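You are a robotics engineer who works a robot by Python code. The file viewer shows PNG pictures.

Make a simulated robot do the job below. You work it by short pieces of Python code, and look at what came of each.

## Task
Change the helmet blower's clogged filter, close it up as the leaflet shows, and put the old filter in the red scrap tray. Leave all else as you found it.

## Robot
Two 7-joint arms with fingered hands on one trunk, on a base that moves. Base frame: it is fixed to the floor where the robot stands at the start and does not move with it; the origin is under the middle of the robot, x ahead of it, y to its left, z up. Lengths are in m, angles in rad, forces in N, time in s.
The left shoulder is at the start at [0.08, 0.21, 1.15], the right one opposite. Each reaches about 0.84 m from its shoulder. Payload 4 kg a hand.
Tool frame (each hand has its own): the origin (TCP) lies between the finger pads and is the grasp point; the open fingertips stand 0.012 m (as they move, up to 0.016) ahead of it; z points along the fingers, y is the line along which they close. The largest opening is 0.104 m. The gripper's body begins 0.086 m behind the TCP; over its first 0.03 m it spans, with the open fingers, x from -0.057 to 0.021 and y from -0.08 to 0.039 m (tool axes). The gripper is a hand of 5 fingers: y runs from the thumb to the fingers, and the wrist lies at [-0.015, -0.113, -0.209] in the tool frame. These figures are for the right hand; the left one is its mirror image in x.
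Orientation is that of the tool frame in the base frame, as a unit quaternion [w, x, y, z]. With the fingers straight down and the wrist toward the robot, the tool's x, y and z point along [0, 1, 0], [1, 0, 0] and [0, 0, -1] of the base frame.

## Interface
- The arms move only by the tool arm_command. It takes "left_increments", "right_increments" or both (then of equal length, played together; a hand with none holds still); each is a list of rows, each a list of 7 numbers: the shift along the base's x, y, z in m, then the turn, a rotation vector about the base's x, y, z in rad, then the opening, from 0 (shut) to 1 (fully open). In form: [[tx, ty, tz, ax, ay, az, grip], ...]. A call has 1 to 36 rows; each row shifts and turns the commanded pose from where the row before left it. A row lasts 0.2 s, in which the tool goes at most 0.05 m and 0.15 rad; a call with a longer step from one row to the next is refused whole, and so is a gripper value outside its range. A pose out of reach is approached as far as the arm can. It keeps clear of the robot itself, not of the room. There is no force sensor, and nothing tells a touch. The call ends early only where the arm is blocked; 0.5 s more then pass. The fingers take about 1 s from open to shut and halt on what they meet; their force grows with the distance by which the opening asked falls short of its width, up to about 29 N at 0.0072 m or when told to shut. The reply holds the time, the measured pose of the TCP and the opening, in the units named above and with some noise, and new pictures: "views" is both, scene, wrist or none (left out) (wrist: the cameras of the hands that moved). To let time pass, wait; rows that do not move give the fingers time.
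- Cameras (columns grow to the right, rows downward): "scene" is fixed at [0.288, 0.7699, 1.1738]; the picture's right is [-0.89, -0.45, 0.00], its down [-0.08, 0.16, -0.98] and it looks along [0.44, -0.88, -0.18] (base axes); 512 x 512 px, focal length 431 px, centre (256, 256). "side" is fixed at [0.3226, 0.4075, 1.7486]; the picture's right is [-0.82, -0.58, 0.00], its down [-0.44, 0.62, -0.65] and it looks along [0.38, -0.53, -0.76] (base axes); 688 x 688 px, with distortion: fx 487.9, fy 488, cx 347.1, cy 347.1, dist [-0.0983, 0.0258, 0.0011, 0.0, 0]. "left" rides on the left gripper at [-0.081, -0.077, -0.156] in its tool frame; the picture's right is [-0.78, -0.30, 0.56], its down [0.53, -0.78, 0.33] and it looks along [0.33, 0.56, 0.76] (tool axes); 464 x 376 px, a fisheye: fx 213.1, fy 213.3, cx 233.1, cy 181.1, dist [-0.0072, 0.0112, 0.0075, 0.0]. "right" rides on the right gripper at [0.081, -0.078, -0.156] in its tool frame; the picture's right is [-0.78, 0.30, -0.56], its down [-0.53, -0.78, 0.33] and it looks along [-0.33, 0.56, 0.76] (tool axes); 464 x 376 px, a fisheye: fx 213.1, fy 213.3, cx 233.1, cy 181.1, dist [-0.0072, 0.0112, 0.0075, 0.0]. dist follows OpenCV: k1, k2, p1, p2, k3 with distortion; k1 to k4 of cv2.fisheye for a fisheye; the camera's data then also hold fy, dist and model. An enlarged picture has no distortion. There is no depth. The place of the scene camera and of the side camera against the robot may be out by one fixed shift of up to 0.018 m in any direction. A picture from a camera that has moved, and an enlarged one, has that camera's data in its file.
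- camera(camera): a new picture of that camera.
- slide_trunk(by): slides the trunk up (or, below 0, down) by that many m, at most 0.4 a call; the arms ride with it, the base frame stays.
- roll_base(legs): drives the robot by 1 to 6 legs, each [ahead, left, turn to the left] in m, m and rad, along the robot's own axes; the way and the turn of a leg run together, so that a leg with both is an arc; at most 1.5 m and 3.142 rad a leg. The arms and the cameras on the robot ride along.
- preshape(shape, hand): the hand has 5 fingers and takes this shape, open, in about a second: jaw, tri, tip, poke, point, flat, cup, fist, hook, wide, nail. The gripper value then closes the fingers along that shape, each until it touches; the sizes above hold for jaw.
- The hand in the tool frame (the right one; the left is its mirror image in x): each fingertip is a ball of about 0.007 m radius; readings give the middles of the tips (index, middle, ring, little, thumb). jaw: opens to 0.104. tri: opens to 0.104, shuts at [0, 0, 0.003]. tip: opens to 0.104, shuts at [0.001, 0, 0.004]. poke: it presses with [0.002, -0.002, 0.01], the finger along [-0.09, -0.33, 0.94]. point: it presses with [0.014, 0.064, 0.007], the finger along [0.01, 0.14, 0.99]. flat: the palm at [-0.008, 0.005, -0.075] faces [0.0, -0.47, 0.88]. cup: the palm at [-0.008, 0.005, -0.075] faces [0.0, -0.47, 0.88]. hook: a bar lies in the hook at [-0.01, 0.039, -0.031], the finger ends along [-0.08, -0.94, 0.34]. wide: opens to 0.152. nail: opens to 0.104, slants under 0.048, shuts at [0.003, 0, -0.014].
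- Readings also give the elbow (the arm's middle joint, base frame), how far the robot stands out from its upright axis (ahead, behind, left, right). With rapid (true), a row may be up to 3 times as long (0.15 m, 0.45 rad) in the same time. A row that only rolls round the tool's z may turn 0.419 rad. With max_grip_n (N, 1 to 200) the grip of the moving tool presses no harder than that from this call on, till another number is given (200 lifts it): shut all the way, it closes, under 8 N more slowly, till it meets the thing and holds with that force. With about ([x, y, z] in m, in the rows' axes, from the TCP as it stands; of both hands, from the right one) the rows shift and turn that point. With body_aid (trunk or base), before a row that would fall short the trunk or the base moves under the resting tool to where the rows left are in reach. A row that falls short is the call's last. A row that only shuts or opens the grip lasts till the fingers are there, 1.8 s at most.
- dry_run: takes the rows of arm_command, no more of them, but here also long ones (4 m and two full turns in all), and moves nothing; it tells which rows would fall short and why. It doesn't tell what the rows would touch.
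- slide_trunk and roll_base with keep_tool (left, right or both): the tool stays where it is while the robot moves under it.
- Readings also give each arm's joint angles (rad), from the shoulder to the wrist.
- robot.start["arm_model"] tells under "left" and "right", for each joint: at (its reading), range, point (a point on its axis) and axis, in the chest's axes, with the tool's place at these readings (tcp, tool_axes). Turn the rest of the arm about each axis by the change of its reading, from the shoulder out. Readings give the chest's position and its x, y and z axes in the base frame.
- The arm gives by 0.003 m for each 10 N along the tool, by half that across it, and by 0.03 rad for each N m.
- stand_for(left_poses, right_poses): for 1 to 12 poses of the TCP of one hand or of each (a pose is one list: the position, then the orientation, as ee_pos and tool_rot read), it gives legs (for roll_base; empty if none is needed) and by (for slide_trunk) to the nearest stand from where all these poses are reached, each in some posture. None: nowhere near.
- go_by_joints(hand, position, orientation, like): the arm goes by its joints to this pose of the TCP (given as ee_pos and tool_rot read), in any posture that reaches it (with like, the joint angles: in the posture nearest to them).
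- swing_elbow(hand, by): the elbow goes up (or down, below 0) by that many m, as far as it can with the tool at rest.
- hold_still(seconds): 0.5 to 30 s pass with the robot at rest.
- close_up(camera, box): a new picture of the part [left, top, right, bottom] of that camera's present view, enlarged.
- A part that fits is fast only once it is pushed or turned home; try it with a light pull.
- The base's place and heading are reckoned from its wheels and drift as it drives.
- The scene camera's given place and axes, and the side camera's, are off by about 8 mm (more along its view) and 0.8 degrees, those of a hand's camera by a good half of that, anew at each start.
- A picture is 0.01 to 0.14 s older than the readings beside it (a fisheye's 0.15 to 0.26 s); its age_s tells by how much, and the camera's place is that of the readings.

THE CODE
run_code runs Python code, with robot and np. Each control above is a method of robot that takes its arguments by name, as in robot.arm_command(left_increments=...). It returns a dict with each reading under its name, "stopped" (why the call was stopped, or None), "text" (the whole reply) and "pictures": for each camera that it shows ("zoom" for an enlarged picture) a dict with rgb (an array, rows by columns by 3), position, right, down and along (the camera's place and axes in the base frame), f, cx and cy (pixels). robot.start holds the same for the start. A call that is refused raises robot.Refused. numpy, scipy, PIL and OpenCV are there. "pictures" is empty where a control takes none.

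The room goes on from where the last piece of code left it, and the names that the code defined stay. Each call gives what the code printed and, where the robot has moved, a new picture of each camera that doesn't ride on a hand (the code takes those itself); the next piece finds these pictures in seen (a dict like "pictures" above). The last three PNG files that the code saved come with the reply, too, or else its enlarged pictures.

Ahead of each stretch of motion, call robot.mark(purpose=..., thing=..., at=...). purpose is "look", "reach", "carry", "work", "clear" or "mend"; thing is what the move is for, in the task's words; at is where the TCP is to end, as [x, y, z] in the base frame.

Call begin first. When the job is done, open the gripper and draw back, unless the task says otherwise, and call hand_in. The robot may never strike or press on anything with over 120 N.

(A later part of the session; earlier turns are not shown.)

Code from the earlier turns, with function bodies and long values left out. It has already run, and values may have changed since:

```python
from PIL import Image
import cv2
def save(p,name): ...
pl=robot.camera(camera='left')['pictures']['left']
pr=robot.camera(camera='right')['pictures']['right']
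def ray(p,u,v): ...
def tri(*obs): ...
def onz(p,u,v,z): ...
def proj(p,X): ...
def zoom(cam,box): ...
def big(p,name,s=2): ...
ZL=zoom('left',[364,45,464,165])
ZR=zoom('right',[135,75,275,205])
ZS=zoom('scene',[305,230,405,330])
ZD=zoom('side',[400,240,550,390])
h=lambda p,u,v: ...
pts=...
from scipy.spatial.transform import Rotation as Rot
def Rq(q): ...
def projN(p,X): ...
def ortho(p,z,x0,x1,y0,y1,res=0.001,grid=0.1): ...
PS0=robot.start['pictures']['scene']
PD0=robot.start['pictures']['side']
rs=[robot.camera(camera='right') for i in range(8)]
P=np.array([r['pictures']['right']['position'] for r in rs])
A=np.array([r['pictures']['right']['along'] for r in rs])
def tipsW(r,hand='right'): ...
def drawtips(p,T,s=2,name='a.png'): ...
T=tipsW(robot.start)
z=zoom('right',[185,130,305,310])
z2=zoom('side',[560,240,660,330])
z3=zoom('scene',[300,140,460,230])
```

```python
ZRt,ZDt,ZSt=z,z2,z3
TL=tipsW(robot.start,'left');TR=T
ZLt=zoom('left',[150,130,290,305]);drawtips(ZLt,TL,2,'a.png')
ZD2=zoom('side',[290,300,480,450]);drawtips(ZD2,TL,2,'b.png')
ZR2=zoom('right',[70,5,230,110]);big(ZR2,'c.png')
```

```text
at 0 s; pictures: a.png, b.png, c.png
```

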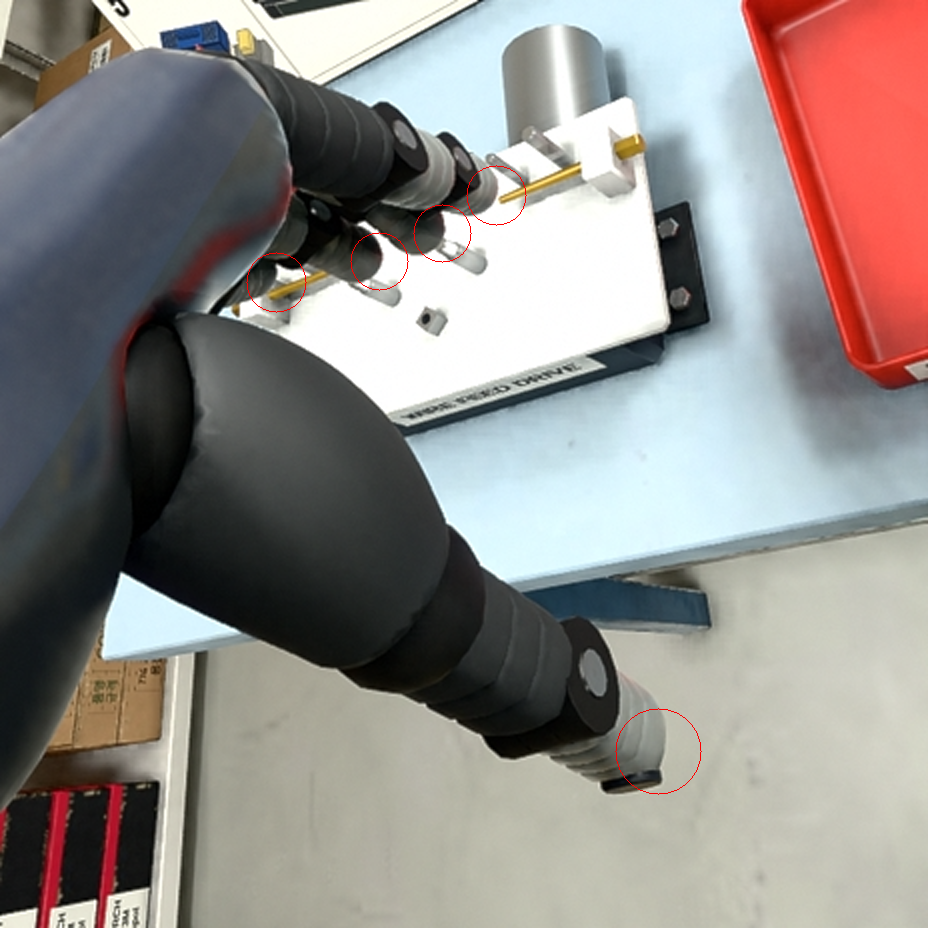

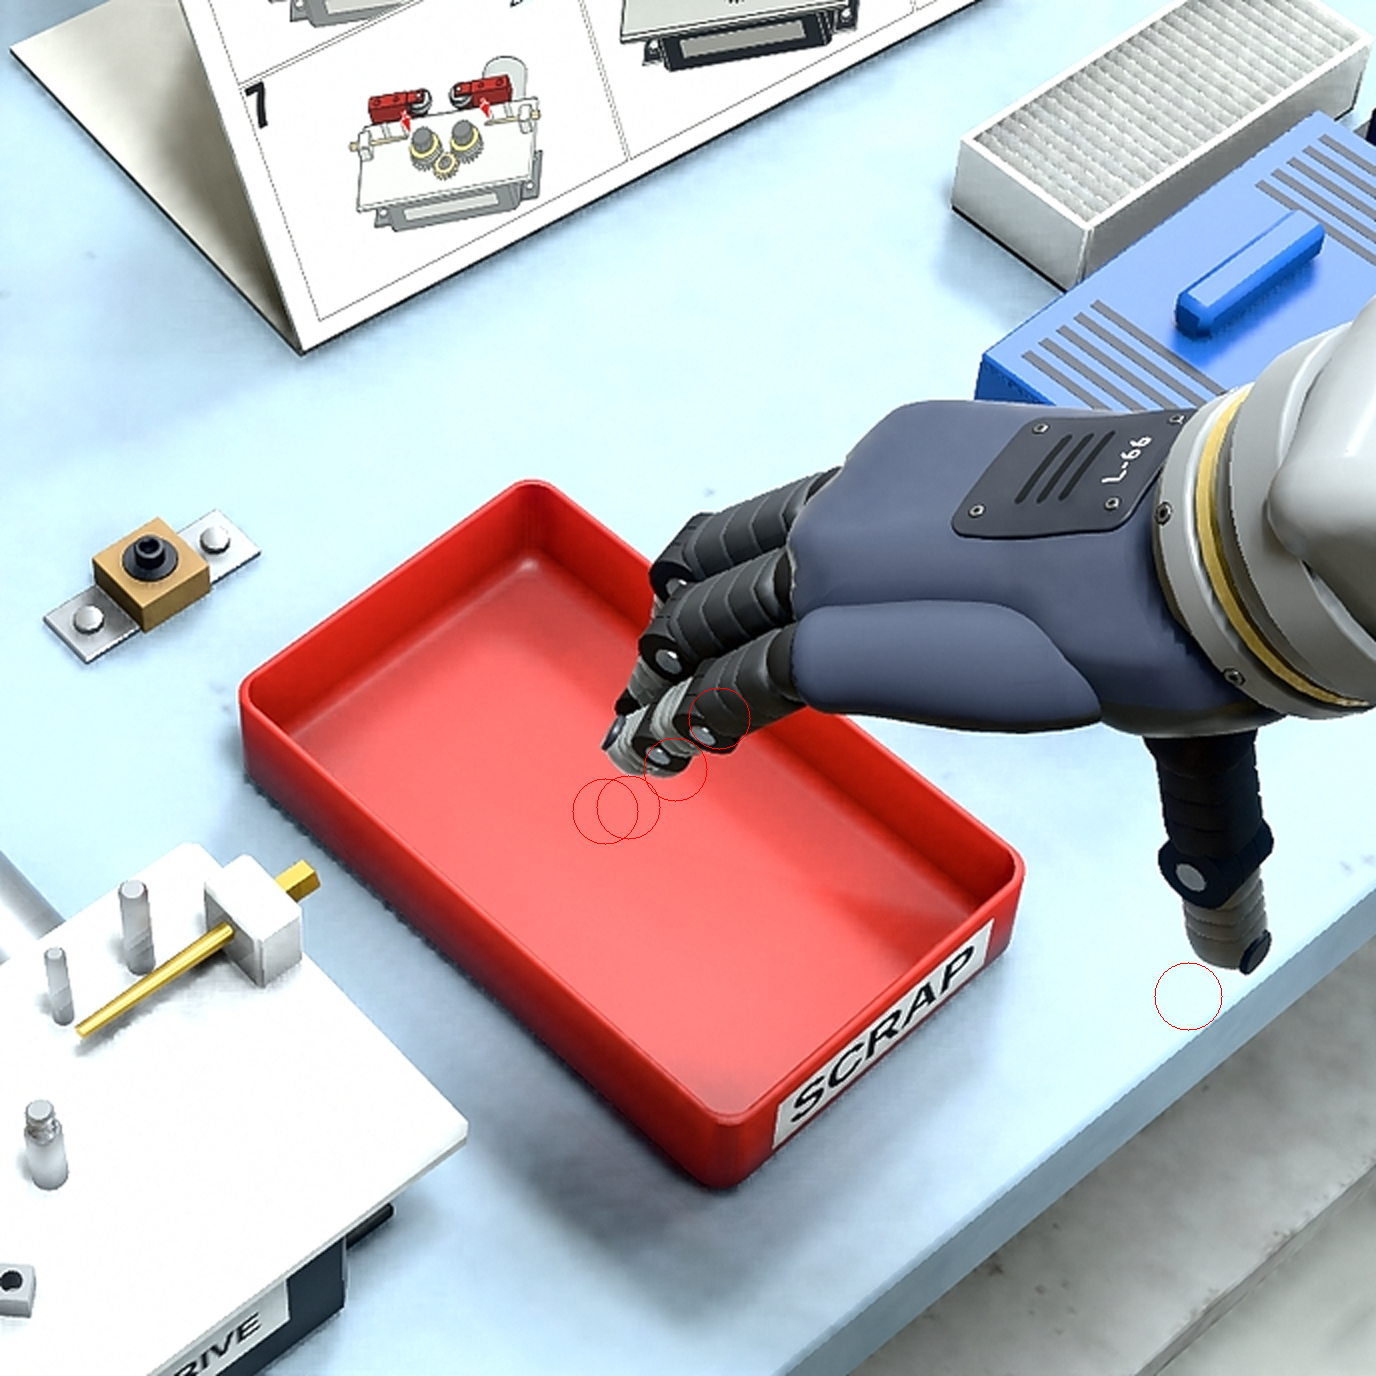

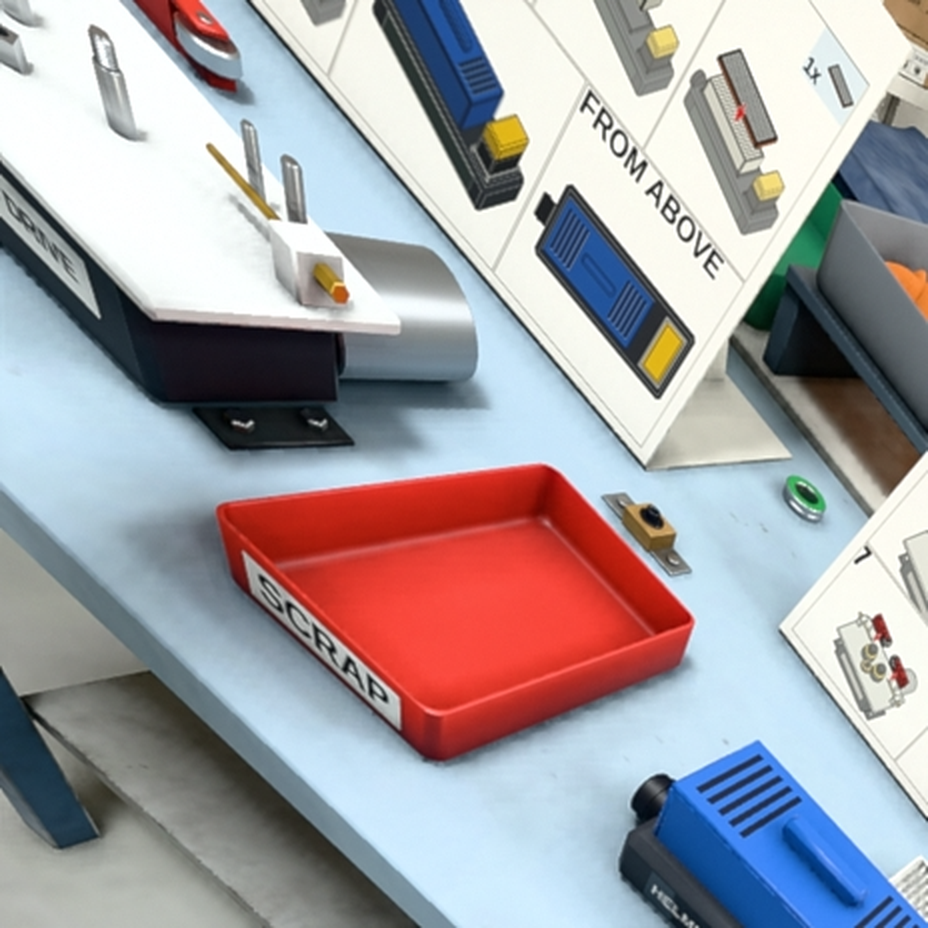

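```python
ZL2=zoom('left',[245,55,385,215]);big(ZL2,'a.png')
ZS2=zoom('scene',[180,215,360,345]);big(ZS2,'b.png')
```

```text
at 0 s; pictures: a.png, b.png
```

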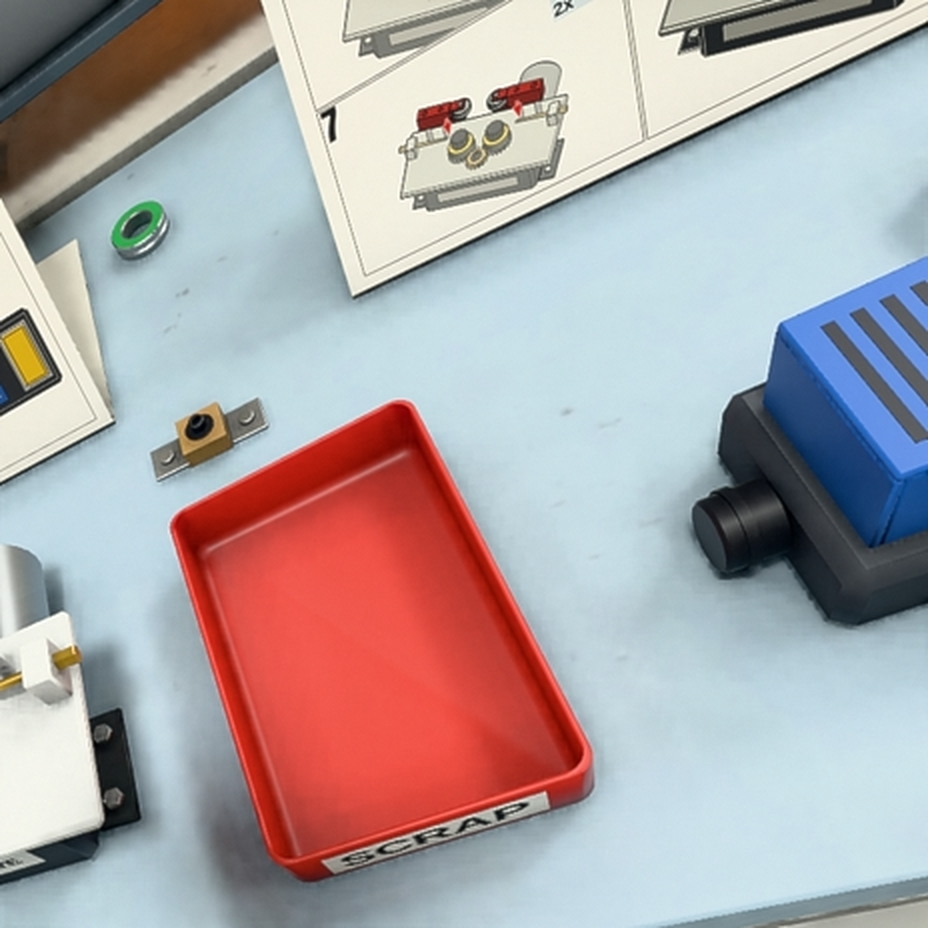

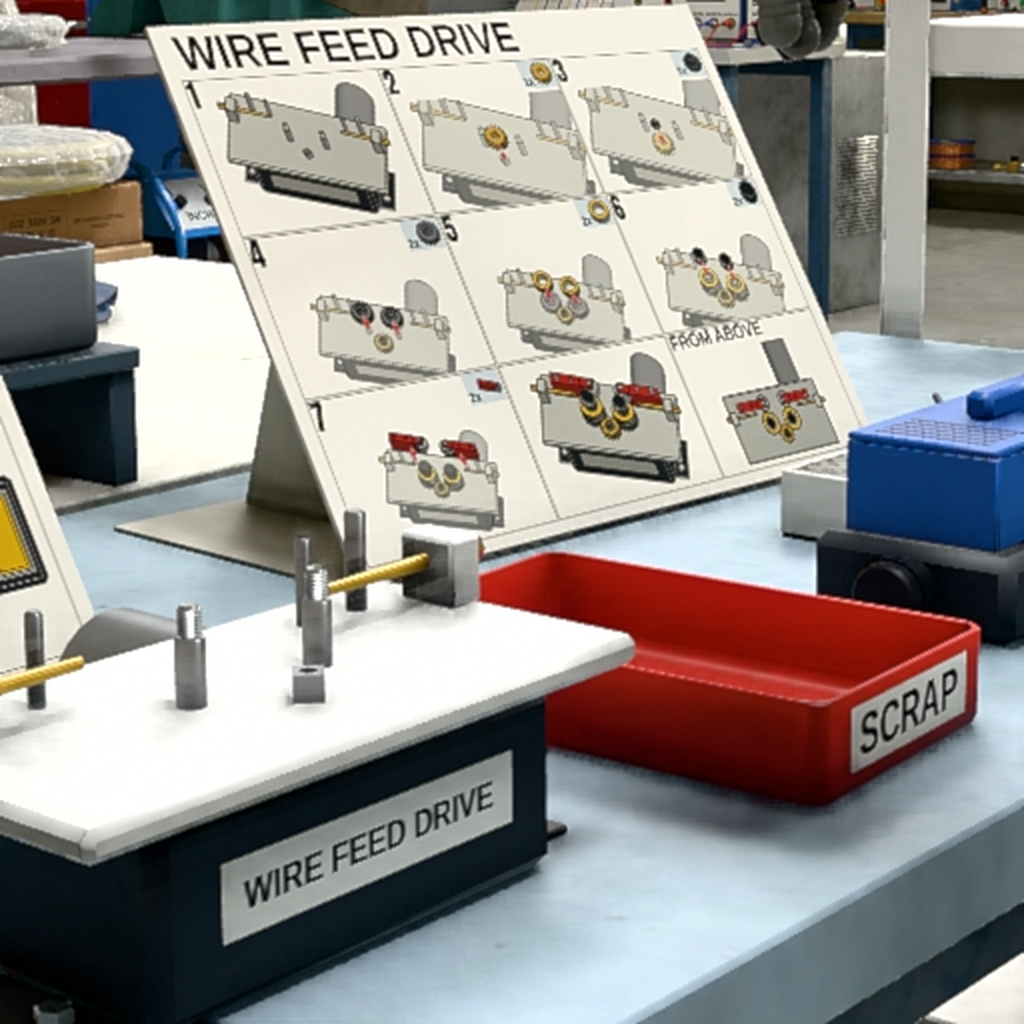

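```python
from scipy.optimize import least_squares
CAMS=['scene','side','left','right']
for z in (ZL,ZL2,ZLt,pl): z['cam']='left'
for z in (ZR,ZR2,ZRt,pr): z['cam']='right'
for z in (ZS,ZS2,ZSt,PS0): z['cam']='scene'
for z in (ZD,ZD2,ZDt,PD0): z['cam']='side'
_zoom=zoom
def zoom(cam,box):
    p=_zoom(cam,box);p['cam']=cam;return p
CORR={c:np.zeros(6) for c in CAMS}
def cor(p,c=None):
    c=CORR[p['cam']] if c is None else c
    R=np.array([p['right'],p['down'],p['along']],float).T
    U,_,Vt=np.linalg.svd(R);R=U@Vt
    R2=R@Rot.from_rotvec(c[3:]).as_matrix()
    q=dict(p);q['position']=np.array(p['position'])+R@c[:3];q['right'],q['down'],q['along']=R2.T
    return q
OBS=dict(pts)
OBS['A']+=[h(ZL2,901,476),h(ZS2,996,459),h(ZR2,673,783)];OBS['B']+=[h(ZL2,781,326),h(ZD2,984,356),h(ZS2,850,433),h(ZR2,758,741)]
OBS['C']+=[h(ZD2,1317,111)]
OBS['fFL']+=[h(ZD2,963,141),h(ZS2,782,473)];OBS['fNL']+=[h(ZD2,1086,227)];OBS['fNR']=[(ZD,360,213),h(ZD2,1371,38)];OBS['fFLb']=[h(ZL,443,669),h(ZS,127,551),(ZD,99,317),h(ZD2,952,205)]
OBS.update({'wfBL':[h(ZD2,303,350),h(ZR2,781,628),h(ZL2,354,294),h(ZL,146,736)],
'wfTL':[h(ZS2,147,27),h(ZL,41,387)],'wfBR':[h(ZL,768,443),(ZD,250,119)],
'hbBR':[h(ZR2,645,465),h(ZL2,113,421)],
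'g1':[h(ZD2,628,161),h(ZL2,646,140),h(ZS2,560,517),h(ZR,589,175)],
'sTL':[h(ZD2,779,1103),h(ZR2,243,550),h(ZL2,322,863),h(ZS2,851,709),h(ZS,252,866)],
'sTR':[h(ZD2,995,918),h(ZR2,400,699),h(ZL2,547,792),h(ZS2,967,651),h(ZS,459,763)],
'sBR':[h(ZD2,985,966),h(ZR2,401,731),h(ZL2,550,809),h(ZS2,964,711),h(ZS,457,869)],
'btn':[h(ZD2,149,546),h(ZR2,653,515),h(ZL2,200,421)],
'slit':[h(ZD2,1022,357),h(ZL2,820,325),h(ZR,353,162)]})
KNOWN=[(TR[4],h(ZRt,256,768)),(TR[0],h(ZRt,435,196)),(TR[1],h(ZRt,488,238)),(TR[2],h(ZRt,551,267)),
(TL[4],h(ZLt,622,738)),(TL[0],h(ZLt,467,185)),(TL[1],h(ZLt,416,226)),(TL[2],h(ZLt,353,254)),
(TR[4],(ZDt,478,494)),(TR[0],(ZDt,76,355)),(TL[4],h(ZSt,561,578)),(TR[0],h(ZSt,868,629)),(TL[4],h(ZD2,1222,936))]
SAMEZ=[['A','B','C','D','slit'],['fFL','fFR','fNL','fNR'],['Ab','Db'],['wfBL','wfBR','hbBR'],['sTL','sTR']]
VERT=[('fFL','fFLb'),('A','Ab'),('D','Db')]
RECT=[('A','B','C','D'),('fNL','fFL','fFR','fNR')]
def res_ray(p,u,v,X,c):
    o,d=ray(cor(p,c),u,v);w=X-o
    return np.cross(d,w),np.linalg.norm(w)
_rc={}
def camray(p,u,v):
    k=(id(p),u,v)
    if k not in _rc:
        o,d=ray(p,u,v);R=np.array([p['right'],p['down'],p['along']],float).T
        U,_,Vt=np.linalg.svd(R);_rc[k]=(o,U@Vt,np.linalg.solve(R,d),p)
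    return _rc[k][:3]
def BA(verbose=True):
    names=list(OBS)
    X0=[]
    for n in names:
        o=OBS[n]
        X0.append(PT[n] if n in PT else (tri(*[(cor(p),u,v) for p,u,v in o])[0] if n!='fNR' else onz(cor(o[0][0]),o[0][1],o[0][2],0.885)))
    x0=np.concatenate([np.concatenate([CORR[c] for c in CAMS]),np.zeros(3),np.ravel(X0)])
    def f(x,det=False):
        C={c:x[6*i:6*i+6] for i,c in enumerate(CAMS)};sh=x[24:27];X=dict(zip(names,x[27:].reshape(-1,3)))
        RC={c:Rot.from_rotvec(C[c][3:]).as_matrix() for c in CAMS}
        r=[];D={}
        def rr(p,u,v,P):
            o,R,dc=camray(p,u,v);c=p['cam'];w=P-(o+R@C[c][:3]);d=R@RC[c]@dc
            return w-d*(d@w)/(d@d),np.linalg.norm(w)
        for n in names:
            for p,u,v in OBS[n]:
                e,dist=rr(p,u,v,X[n]);r+=list(e/np.hypot(0.0004,0.001*dist));D.setdefault(n,[]).append(round(1000*np.linalg.norm(e),1))
        for P,(p,u,v) in KNOWN:
            e,dist=rr(p,u,v,P);r+=list(e/0.0015);D.setdefault('known',[]).append(round(1000*np.linalg.norm(e),1))
        for g in SAMEZ:
            z=np.array([X[n][2] for n in g]);r+=list((z-z.mean())/0.0004)
        for a,b in VERT: r+=list((X[a]-X[b])[:2]/0.0007)
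        for a,b,c,d in RECT:
            r+=list((X[a]+X[c]-X[b]-X[d])/0.0006);e1=X[b]-X[a];e2=X[d]-X[a];r.append(e1@e2/np.linalg.norm(e2)/0.0005)
        for c in CAMS:
            if c in('scene','side'):
                p=PS0 if c=='scene' else PD0;R=np.array([p['right'],p['down'],p['along']]).T
                r+=list((C[c][:3]-R.T@sh)/np.array([0.005,0.005,0.009]))+list(C[c][3:]/0.009)
            else: r+=list(C[c][:3]/np.array([0.003,0.003,0.005]))+list(C[c][3:]/0.006)
        r+=list(sh/0.009)
        return (D,C,X) if det else np.array(r)
    s=least_squares(f,x0,loss='soft_l1',x_scale=0.001)
    D,C,X=f(s.x,True);CORR.update(C);PT.update(X)
    if verbose:
        for c in CAMS: print(c,C[c].round(4))
        for n in names: print(n,X[n].round(4),[float(a) for a in D[n]])
        print([float(a) for a in D['known']],s.x[24:27].round(4))
PT={}
BA()
```

```text
scene [0.0004 0.0075 0.0012 0.0024 0.0052 0.0138]
side [-0.0045  0.0099  0.0011 -0.0036 -0.0022  0.0058]
left [ 0.0044  0.0014 -0.0036 -0.0009  0.0102 -0.0023]
right [ 0.0012 -0.0037  0.0042 -0.0014 -0.0026 -0.0043]
A [ 0.5328 -0.2693  0.9444] [1.2, 1.5, 1.4, 0.3, 2.7, 0.5]
B [ 0.6035 -0.2861  0.9443] [0.5, 0.4, 0.5, 1.0, 0.6, 0.2, 0.3, 0.6]
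C [ 0.5657 -0.4447  0.9444] [0.4, 0.5, 0.1, 1.0]
D [ 0.4949 -0.428   0.9444] [0.5, 0.7, 0.6, 0.9]
fFL [ 0.6777 -0.4167  0.8941] [1.0, 0.4, 0.5, 0.7, 1.3, 0.9]
fFR [ 0.6389 -0.5601  0.8941] [0.2, 1.6]
fNL [ 0.6206 -0.4012  0.894 ] [1.2, 1.3, 1.2]
fNR [ 0.5819 -0.5446  0.8941] [0.5, 0.9]
fFLb [ 0.6778 -0.4165  0.861 ] [0.4, 0.1, 0.4, 0.4]
Ab [ 0.532  -0.2696  0.9002] [0.3, 0.1, 0.7]
Db [ 0.495  -0.428   0.9001] [0.7, 0.5, 0.8]
wfBL [ 0.8245 -0.2274  0.8641] [0.8, 0.3, 0.3, 0.7]
wfTL [ 0.9678 -0.2788  1.1252] [0.0, 0.0]
wfBR [ 0.6837 -0.6202  0.8641] [0.3, 1.1]
hbBR [ 0.8662 -0.0779  0.8641] [0.2, 0.1]
g1 [ 0.7792 -0.3621  0.8713] [0.8, 0.5, 1.0, 0.5]
sTL [ 0.5304 -0.0501  0.8934] [0.6, 0.3, 0.7, 0.3, 0.2]
sTR [ 0.5114 -0.1385  0.8933] [0.2, 0.3, 0.3, 0.2, 0.2]
sBR [ 0.5116 -0.1381  0.8694] [0.6, 0.2, 0.1, 0.1, 0.4]
btn [ 0.8044 -0.1188  0.8776] [1.6, 1.4, 0.7]
slit [ 0.5943 -0.2918  0.9446] [0.9, 0.3, 0.4]
[2.3, 1.0, 0.9, 0.4, 1.2, 1.0, 0.3, 0.1, 0.9, 1.4, 0.6, 1.5, 0.8] [-0.0007  0.0044 -0.0066]
at 0 s; pictures: none, as the robot has not moved
```

```python
R0=Rot.from_matrix(np.array([[0,1,0],[1,0,0],[0,0,-1.]]).T)
def ori(yawdeg): return Rot.from_euler('z',yawdeg,degrees=True)*R0
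def quat(R):
    q=R.as_quat();return [float(q[3]),float(q[0]),float(q[1]),float(q[2])]
CMD={'right':[np.array(robot.start['right_ee_pos'],float),ori(0),1.0],'left':[np.array(robot.start['left_ee_pos'],float),ori(0),1.0]}
def plan(wps,R=None,grip=None,hand='right',vmax=0.04,acc=0.012,blend=0.04,vend=None,rspan=(0,1),gspan=(0,1),n=None):
    p0,Ra,g0=CMD[hand]
    P=[p0]+[np.array(w,float) for w in wps]
    pts=[P[0]]
    for i in range(1,len(P)-1):
        a,b,c=P[i-1],P[i],P[i+1];la=np.linalg.norm(b-a);lc=np.linalg.norm(c-b)
        r1=min(blend,la*0.5);r2=min(blend,lc*0.5)
        s=b+(a-b)/la*r1;e=b+(c-b)/lc*r2
        for t in np.linspace(0,1,15): pts.append((1-t)**2*s+2*t*(1-t)*b+t*t*e)
    pts.append(P[-1]);pts=np.array(pts)
    S=np.r_[0,np.cumsum(np.linalg.norm(np.diff(pts,axis=0),axis=1))];L=S[-1]
    R=Ra if R is None else R;g1=g0 if grip is None else grip
    rv=(R*Ra.inv()).as_rotvec()
    N=n or 1
    while True:
        k=np.arange(N);v=np.minimum(np.minimum((k+0.7)*acc,(N-k-0.3)*(vend or acc)),vmax)
        u=np.r_[0,np.cumsum(v)]/v.sum()
        fr=np.clip((u-rspan[0])/(rspan[1]-rspan[0]),0,1)
        if v.sum()>=L and np.max(np.diff(fr))*np.linalg.norm(rv)<0.14: break
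        N+=1
    Q=np.stack([np.interp(u*L,S,pts[:,j]) for j in range(3)],1) if L>0 else np.tile(p0,(N+1,1))
    fg=np.clip((u-gspan[0])/(gspan[1]-gspan[0]),0,1)
    rows=[[*map(float,Q[i+1]-Q[i]),*map(float,rv*(fr[i+1]-fr[i])),float(g0+(g1-g0)*fg[i+1])] for i in range(N)]
    return rows
def apply_rows(hand,rows):
    for r in rows:
        CMD[hand][0]=CMD[hand][0]+np.array(r[:3]);CMD[hand][1]=Rot.from_rotvec(r[3:6])*CMD[hand][1];CMD[hand][2]=r[6]
LAST=robot.start
def report(r,hand='right'):
    p=np.array(r[hand+'_ee_pos']);R=Rq(r[hand+'_tool_rot'])
    print('t',r['clock'],'stopped',r['stopped'],'pos',p,'err mm',((p-CMD[hand][0])*1000).round(1),'rot err deg',np.degrees((R*CMD[hand][1].inv()).as_rotvec()).round(2),'w',r[hand+'_grip_width'])
    print('  tips',r[hand+'_fingertips'])
def run(rows=None,lrows=None,**kw):
    global LAST
    a={}
    if rows is not None: a['right_increments']=rows
    if lrows is not None: a['left_increments']=lrows
    r=robot.arm_command(**a,**kw)
    if rows is not None: apply_rows('right',rows)
    if lrows is not None: apply_rows('left',lrows)
    LAST=r;report(r)
    if r['stopped']: print(r['text'])
    return r
YAW=-13.4
def ax(y): return np.array([np.cos(np.radians(y)),np.sin(np.radians(y)),0]),np.array([-np.sin(np.radians(y)),np.cos(np.radians(y)),0])
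ey,ex=ax(YAW)   # ey: tool y (away from robot), ex: tool x (left)
CC=np.mean([PT[k] for k in 'ABCD'],0);print(CC)
seq=[[*CC[:2],1.02],[*CC[:2],0.935],[*CC[:2],1.02],[0.44,-0.63,1.0],[0.44,-0.63,0.895],[0.44,-0.63,1.0],[0.70,-0.30,1.0],[0.70,-0.30,0.87],[0.70,-0.30,1.0],[0.63,-0.48,1.0],[0.63,-0.48,0.885],[0.63,-0.48,1.0],[0.63,-0.11,1.0],[0.63,-0.11,0.89]]
rows=[];p=CMD['right'][0]
for i,s in enumerate(seq):
    rows.append([*map(float,np.array(s)-p),0,0,float(np.radians(YAW)) if i==0 else 0,1]);p=np.array(s)
d=robot.dry_run(right_increments=rows);print(d['text'])
Image.fromarray(ortho(cor(PD0),0.86,0.25,0.95,-1.0,0.1)).save('a.png')
Image.fromarray(ortho(cor(pr),0.86,0.25,0.95,-1.0,0.1)).save('b.png')
```

```text
[ 0.54921044 -0.35702014  0.94437211]
every row is in reach
right fingertips at the last pose, as now bent (base frame): [[0.687, -0.116, 0.889], [0.684, -0.133, 0.888], [0.68, -0.15, 0.892], [0.674, -0.164, 0.911], [0.572, -0.095, 0.89]]
at 0 s; pictures: scene, side, a.png, b.png
```

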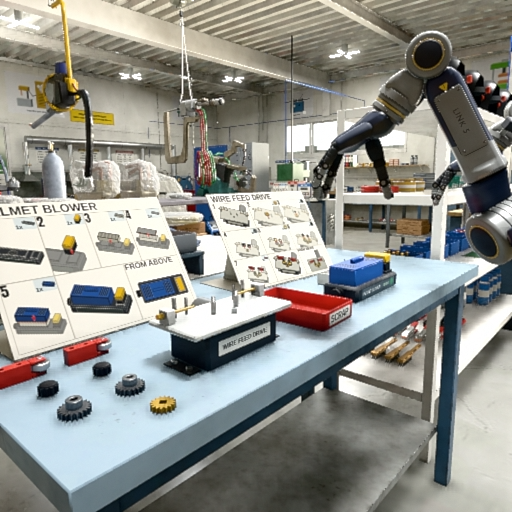

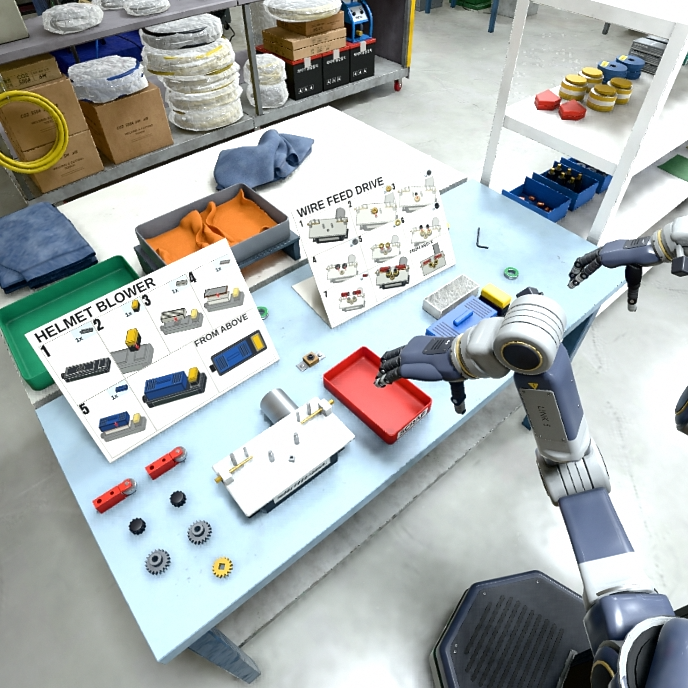

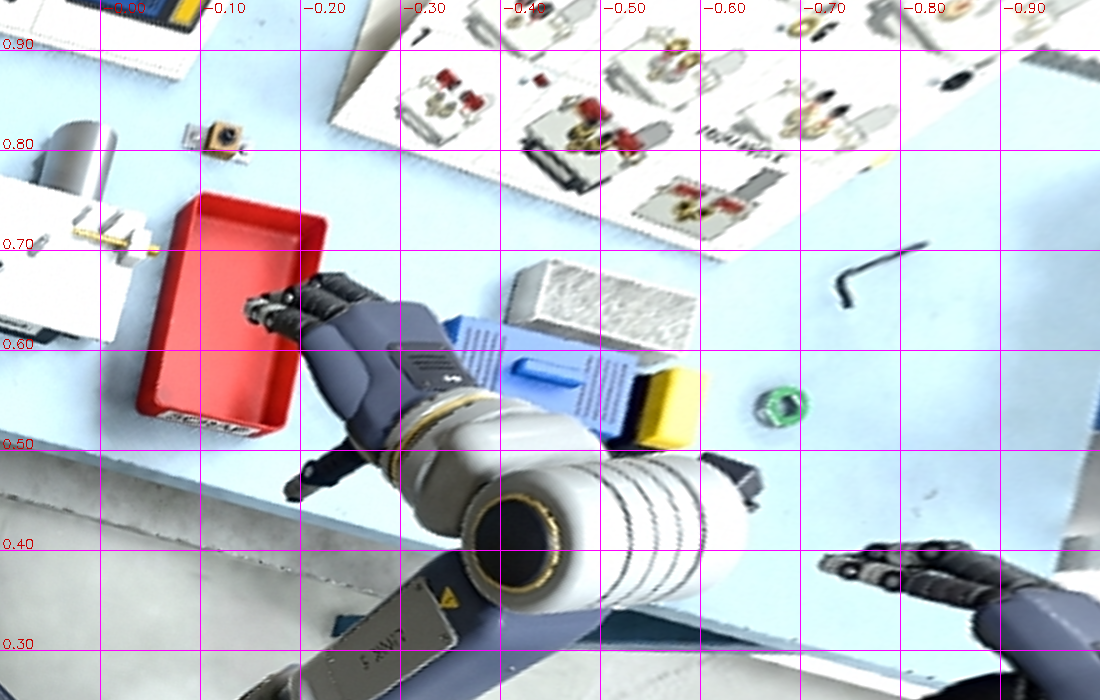

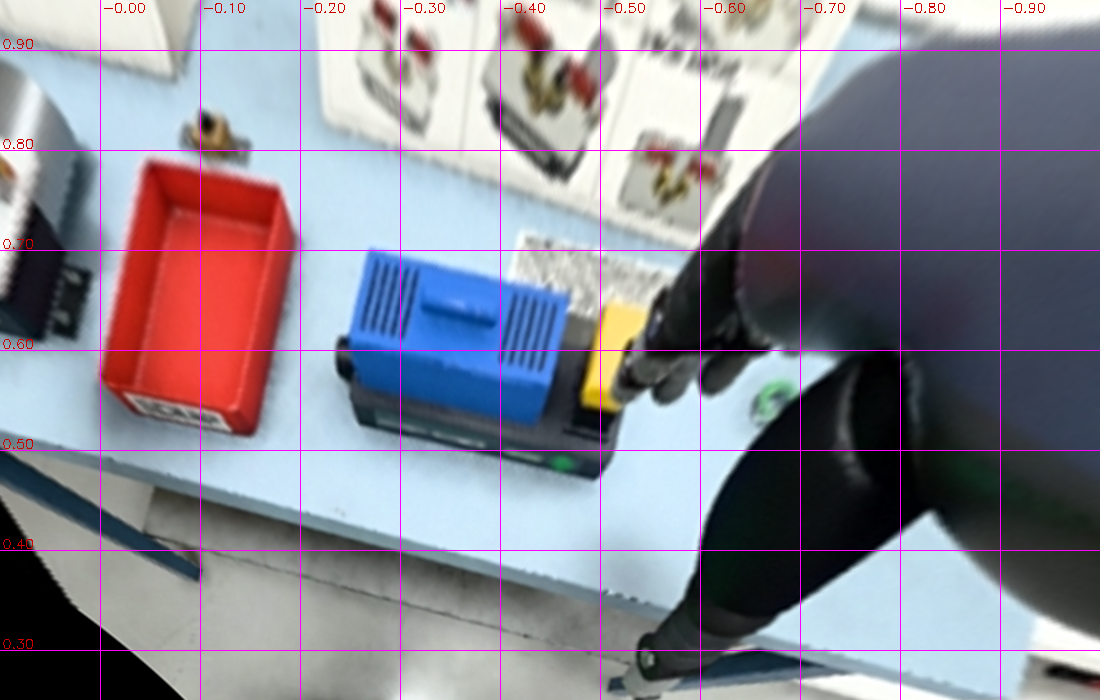

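```python
G=CC+0.003*ex
robot.mark(purpose='reach',thing='blower cover',at=[float(G[0]),float(G[1]),0.933])
r=robot.preshape(shape='tri',hand='right');report(r)
rows=plan([[G[0]-0.01,G[1],1.07],[G[0],G[1],0.995]],R=ori(YAW),grip=0.93,blend=0.05,rspan=(0,0.8))
r=run(rows)
print(r['text'])
def shot(cam='right'):
    p=robot.camera(camera=cam)['pictures'][cam];p['cam']=cam;return p
p1=shot();big(p1,'a.png')
Z1=zoom('right',[120,90,320,290]);big(Z1,'b.png')
```

```text
t 0.9 stopped None pos [ 0.3101 -0.4241  1.1037] err mm [ 0.2 -0.2  0.2] rot err deg [0.08 0.08 0.  ] w 0.1024
  tips [[0.0086, 0.0578, 0.0028], [-0.0092, 0.0598, 0.0044], [-0.0253, -0.0079, -0.0504], [-0.0363, -0.009, -0.0555], [-0.0003, -0.0588, 0.0017]]
t 4.2 stopped None pos [ 0.5492 -0.3532  0.9978] err mm [-0.7  0.9  2.8] rot err deg [ 0.18  0.14 -0.09] w 0.0958
  tips [[0.0089, 0.0542, 0.0043], [-0.0091, 0.0561, 0.0042], [-0.0259, -0.0073, -0.0555], [-0.0372, -0.0089, -0.062], [0.0001, -0.0558, 0.0026]]
clock: 4.2
left_ee_pos: [0.4765, -0.0041, 1.1379]
left_tool_rot: [-0.002, 0.708, 0.707, -0.001]
left_grip_width: 0.1037
left_shape: jaw
left_fingertips: [[-0.0058, 0.0581, 0.0031], [0.0111, 0.0587, 0.0037], [0.0278, 0.0603, 0.0001], [0.0432, 0.0569, -0.0187], [0.0002, -0.059, 0.002]]
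left_joint angles: [-0.986, 1.398, 0.463, 1.571, -1.031, -2.016, -0.131]
left_elbow: [0.2351, -0.0379, 1.0801]
right_ee_pos: [0.5492, -0.3532, 0.9978]
right_tool_rot: [-0.002, 0.785, 0.619, 0.0]
right_grip_width: 0.0958
right_shape: tri
right_fingertips: [[0.0089, 0.0542, 0.0043], [-0.0091, 0.0561, 0.0042], [-0.0259, -0.0073, -0.0555], [-0.0372, -0.0089, -0.062], [0.0001, -0.0558, 0.0026]]
right_joint angles: [1.096, 1.37, -1.152, 1.639, 0.986, -1.477, 0.627]
right_elbow: [0.1957, -0.4787, 1.0815]
right joints allow a turn about the tool's z of: [2.269, -2.094]
trunk travel left (down, up): [-0.525, 0.315]
robot x, y, heading: [0.0006, 0.0017, -0.002]
stands out: [0.622, 0.27, 0.297, 0.552]
chest position: [0.0038, -0.0019, 1.15]
chest axes: [[1.0, 0.0, -0.0025], [0.0, 1.0, 0.0018], [0.0025, -0.0018, 1.0]]
at 4 s; pictures: scene, side, a.png, b.png
```

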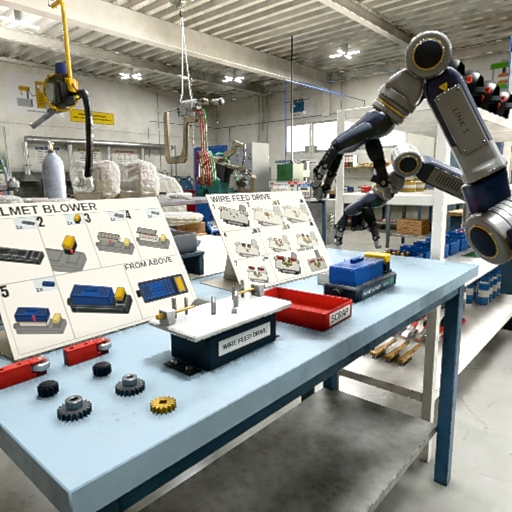

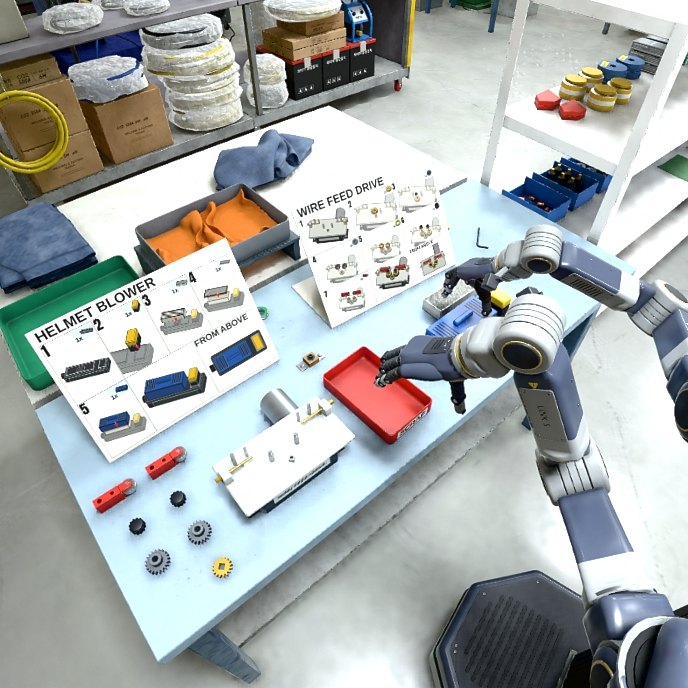

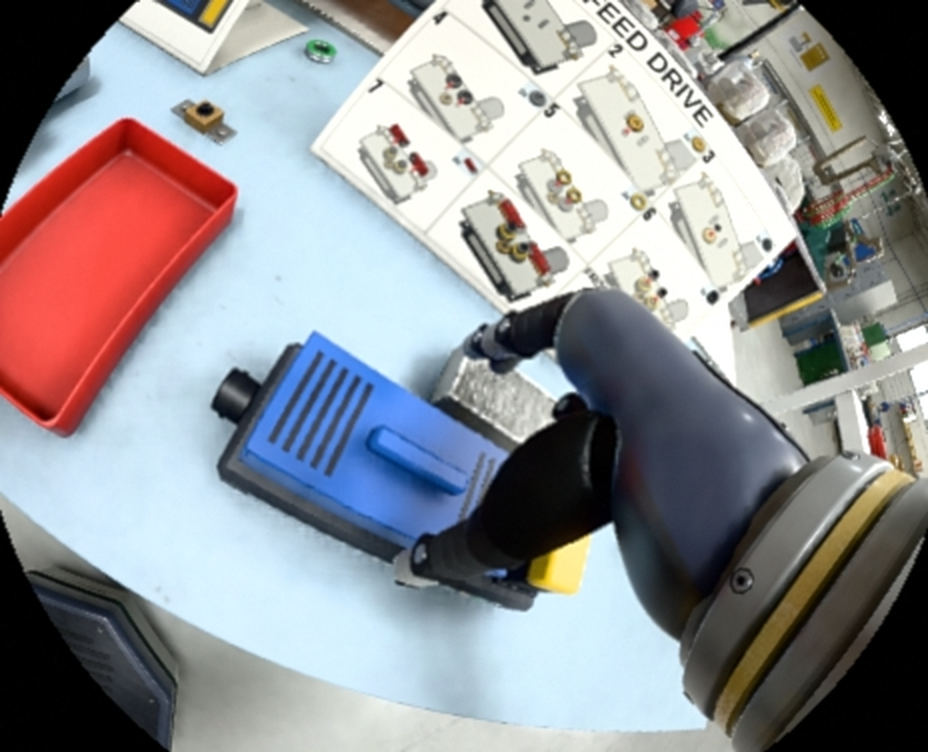

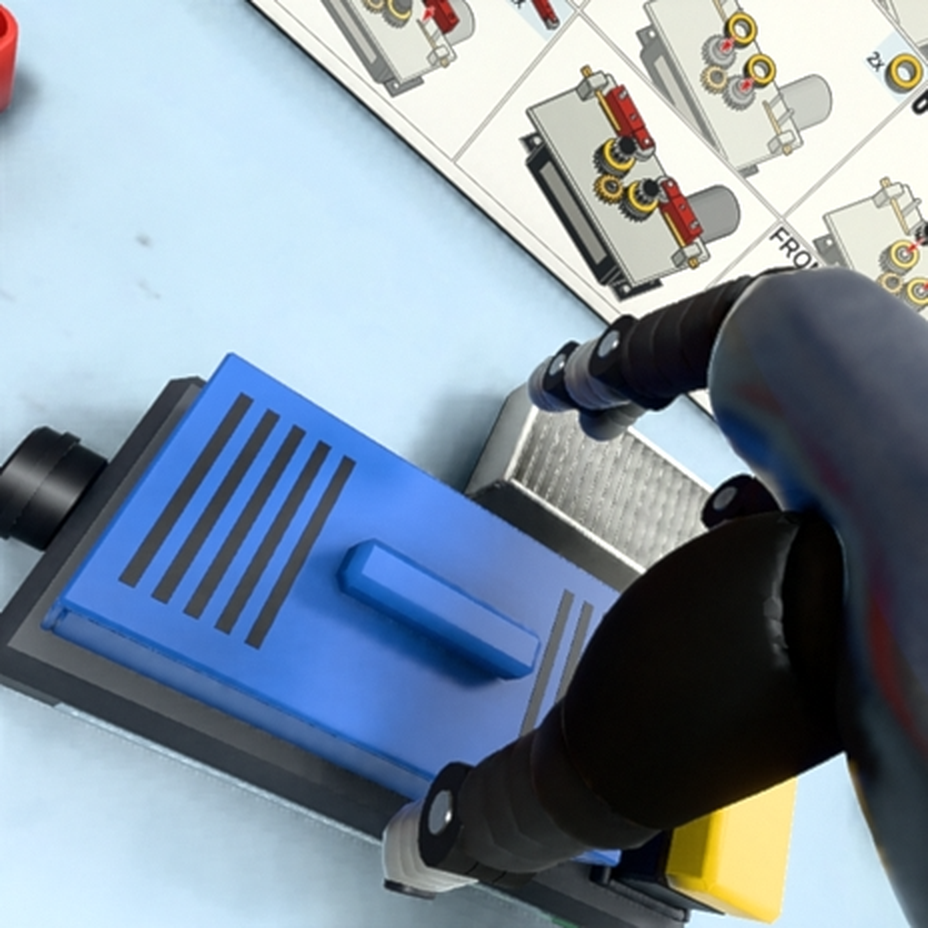

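```python
def overlay(p,polys,name,s=2,cols=None):
    q=cor(p);im=cv2.resize(np.ascontiguousarray(p['rgb']),None,fx=s,fy=s,interpolation=cv2.INTER_CUBIC)
    for i,P in enumerate(polys):
        P=np.array(P,float).reshape(-1,3);col=(255,0,0) if cols is None else cols[i]
        uv=(projN(q,P)+0.5)*s-0.5
        if len(P)==1: cv2.drawMarker(im,tuple(int(round(a)) for a in uv[0]),col,cv2.MARKER_CROSS,14,1)
        else: cv2.polylines(im,[np.round(uv*16).astype(np.int32)],True,col,1,cv2.LINE_AA,4)
    Image.fromarray(im).save(name)
Z1b=zoom('right',[85,10,235,120])
overlay(Z1,[[PT[k] for k in 'ABCD'],[PT[k] for k in('fNL','fFL','fFR','fNR')],PT['g1'],PT['slit'],PT['Ab']],'a.png')
overlay(Z1b,[PT['wfBL'],PT['btn'],PT['hbBR'],PT['g1']],'b.png')
print(Z1['position'],p1['position'],np.array(r['right_ee_pos'])+Rq(r['right_tool_rot']).apply([0.081,-0.078,-0.156]))
```

```text
[ 0.4917 -0.2586  1.1537] [ 0.4917 -0.2586  1.1537] [ 0.49262751 -0.25673409  1.1542445 ]
at 4 s; pictures: a.png, b.png
```

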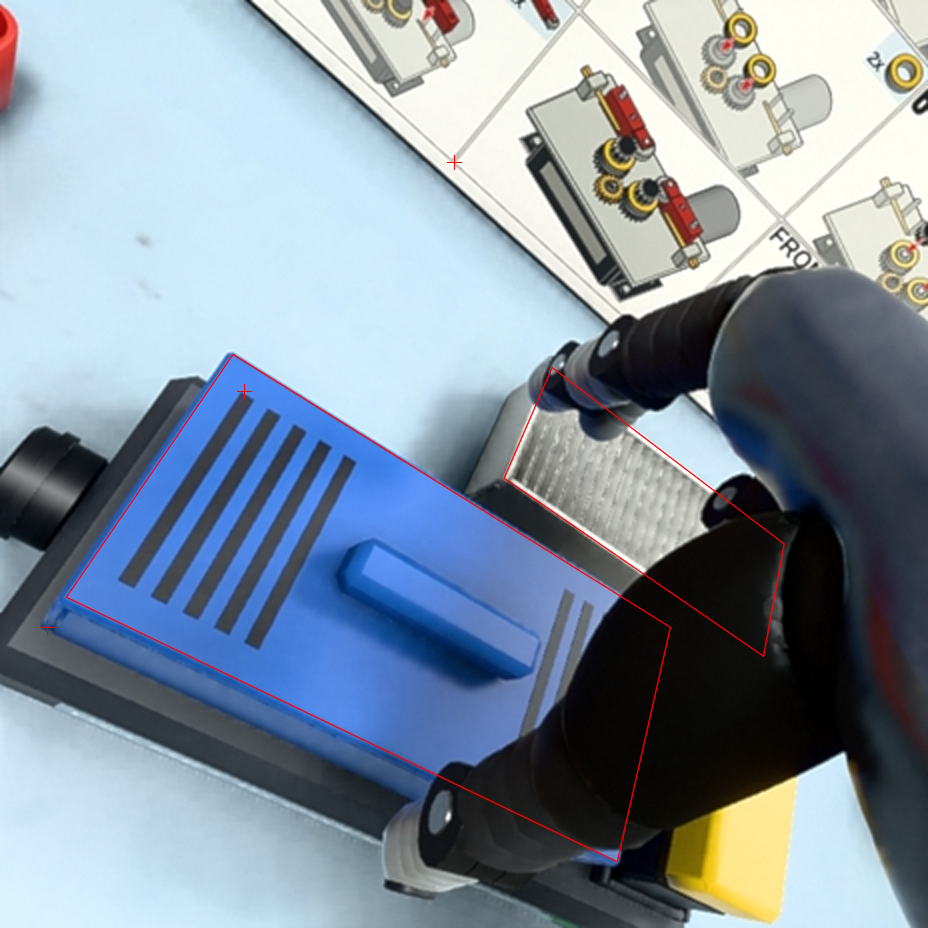

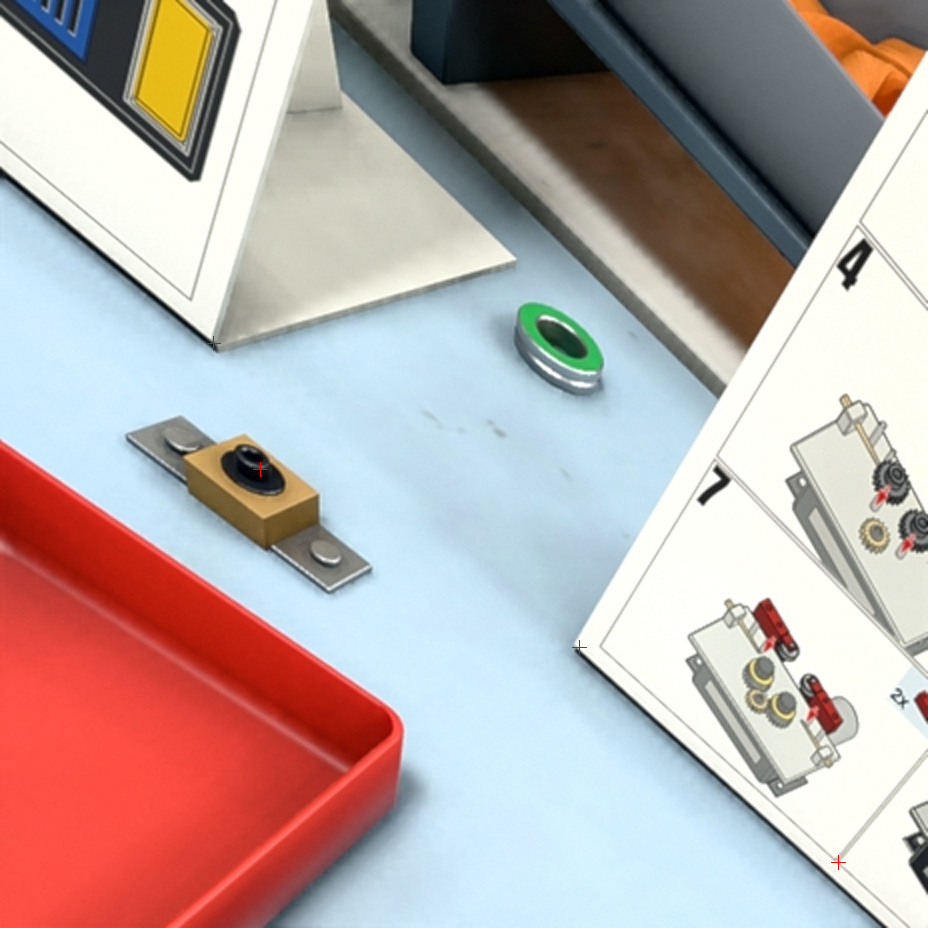

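```python
del OBS['btn']
OBS['B'].append(h(Z1,231,353));OBS['A'].append(h(Z1,63,598));OBS['slit'].append(h(Z1,242,393));OBS['g1']+=[h(Z1,456,160),h(Z1b,839,859)];OBS['fNL'].append(h(Z1,503,480))
OBS['wfBL'].append(h(Z1b,578,646));OBS['hbBR'].append(h(Z1b,214,341));OBS['D'].append(h(Z1,618,862))
BA()
CC=np.mean([PT[k] for k in 'ABCD'],0);e=PT['A']+PT['B']-PT['C']-PT['D'];print(CC,np.degrees(np.arctan2(-e[0],e[1])))
Rc0=np.array([pr['right'],pr['down'],pr['along']]).T
Rmount=Rq(robot.start['right_tool_rot']).inv()*Rot.from_matrix(Rc0)
tmount=Rq(robot.start['right_tool_rot']).inv().apply(pr['position']-np.array(robot.start['right_ee_pos']))
print(tmount,Rmount.as_matrix().round(4))
def toolpose(p):
    R=Rot.from_matrix(np.array([p['right'],p['down'],p['along']]).T)*Rmount.inv()
    return np.array(p['position'])-R.apply(tmount),R
tp,tR=toolpose(Z1);print(tp,np.degrees((tR*CMD['right'][1].inv()).as_rotvec()))
robot.mark(purpose='reach',thing='blower cover',at=[float(CC[0]),float(CC[1]),0.930])
rows=plan([[CC[0],CC[1],0.930]],vmax=0.02,acc=0.008)
r=run(rows)
Z2=zoom('right',[100,110,320,330]);overlay(Z2,[[PT[k] for k in 'ABCD'],PT['slit']],'a.png')
print(toolpose(Z2)[0])
r=run([[0,0,0,0,0,0,0.0]]);
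Z3=zoom('right',[100,110,320,330]);overlay(Z3,[[PT[k] for k in 'ABCD'],PT['slit']],'b.png')
print(toolpose(Z3)[0])
```

```text
scene [0.0006 0.0083 0.002  0.0038 0.0052 0.0152]
side [-0.0037  0.0094  0.0004 -0.0034 -0.0031  0.0077]
left [ 0.0046  0.0017 -0.0037  0.0005  0.0095 -0.0029]
right [ 0.0013 -0.0035  0.0048  0.0006 -0.0027 -0.0045]
A [ 0.5328 -0.2692  0.945 ] [1.2, 1.5, 1.5, 0.3, 2.8, 0.4, 0.1]
B [ 0.6035 -0.2859  0.9449] [0.4, 0.4, 0.5, 1.1, 0.5, 0.0, 0.3, 0.6, 0.2]
C [ 0.5658 -0.4443  0.945 ] [0.4, 0.5, 0.2, 0.8]
D [ 0.4951 -0.4278  0.945 ] [0.2, 0.8, 0.6, 1.2, 0.3]
fFL [ 0.6776 -0.4162  0.895 ] [1.1, 0.3, 0.6, 0.6, 1.1, 0.9]
fFR [ 0.6388 -0.5595  0.895 ] [0.2, 1.8]
fNL [ 0.62   -0.4006  0.8949] [1.0, 1.2, 1.6, 0.3]
fNR [ 0.5815 -0.5439  0.895 ] [0.6, 1.0]
fFLb [ 0.6777 -0.4161  0.8621] [0.4, 0.1, 0.4, 0.4]
Ab [ 0.5321 -0.2695  0.9007] [0.3, 0.1, 0.7]
Db [ 0.4952 -0.4277  0.9007] [0.8, 0.5, 0.9]
wfBL [ 0.824  -0.2272  0.8653] [0.6, 0.4, 0.4, 0.9, 0.2]
wfTL [ 0.9672 -0.2787  1.1262] [0.2, 0.1]
wfBR [ 0.6834 -0.6193  0.8653] [0.3, 1.0]
hbBR [ 0.8659 -0.0781  0.8653] [0.6, 0.1, 0.2]
g1 [ 0.7795 -0.3619  0.8729] [1.2, 1.1, 0.6, 0.4, 0.5, 0.5]
sTL [ 0.5306 -0.0502  0.8937] [0.8, 0.2, 0.7, 0.3, 0.2]
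sTR [ 0.5117 -0.1385  0.8936] [0.1, 0.3, 0.3, 0.2, 0.1]
sBR [ 0.5118 -0.1381  0.8698] [0.5, 0.2, 0.1, 0.1, 0.4]
slit [ 0.5938 -0.2916  0.9452] [0.5, 0.6, 0.5, 0.4]
[1.9, 1.2, 0.6, 0.3, 1.3, 1.0, 0.4, 0.1, 1.3, 1.1, 0.5, 1.5, 0.6] [-0.0009  0.0039 -0.0069]
[ 0.54928615 -0.35679113  0.94496694] -13.37598948220714
[ 0.07962092 -0.07832092 -0.15607692] [[-0.776  -0.5351 -0.3338]
 [ 0.2967 -0.7768  0.5556]
 [-0.5566  0.3321  0.7615]]
[ 0.54912376 -0.35368195  0.99718932] [ 0.20286098  0.09572334 -0.03115424]
t 5.7 stopped None pos [ 0.5494 -0.3552  0.9312] err mm [0.1 1.6 1.2] rot err deg [ 0.27  0.21 -0.09] w 0.0958
  tips [[0.0089, 0.0542, 0.0043], [-0.0091, 0.0561, 0.0042], [-0.0259, -0.0073, -0.0555], [-0.0372, -0.0089, -0.062], [0.0001, -0.0558, 0.0026]]
[ 0.55061173 -0.35602735  0.92943052]
t 7.4 stopped None pos [ 0.5495 -0.3558  0.9312] err mm [0.2 1.  1.2] rot err deg [0.36 0.28 0.16] w 0.0704
  tips [[0.0077, 0.0459, 0.0063], [-0.009, 0.0429, 0.0037], [-0.0248, -0.0073, -0.0596], [-0.036, -0.0066, -0.066], [-0.0002, -0.0411, 0.0033]]
[ 0.54975226 -0.35617816  0.92984882]
at 7 s; pictures: scene, side, a.png, b.png
```

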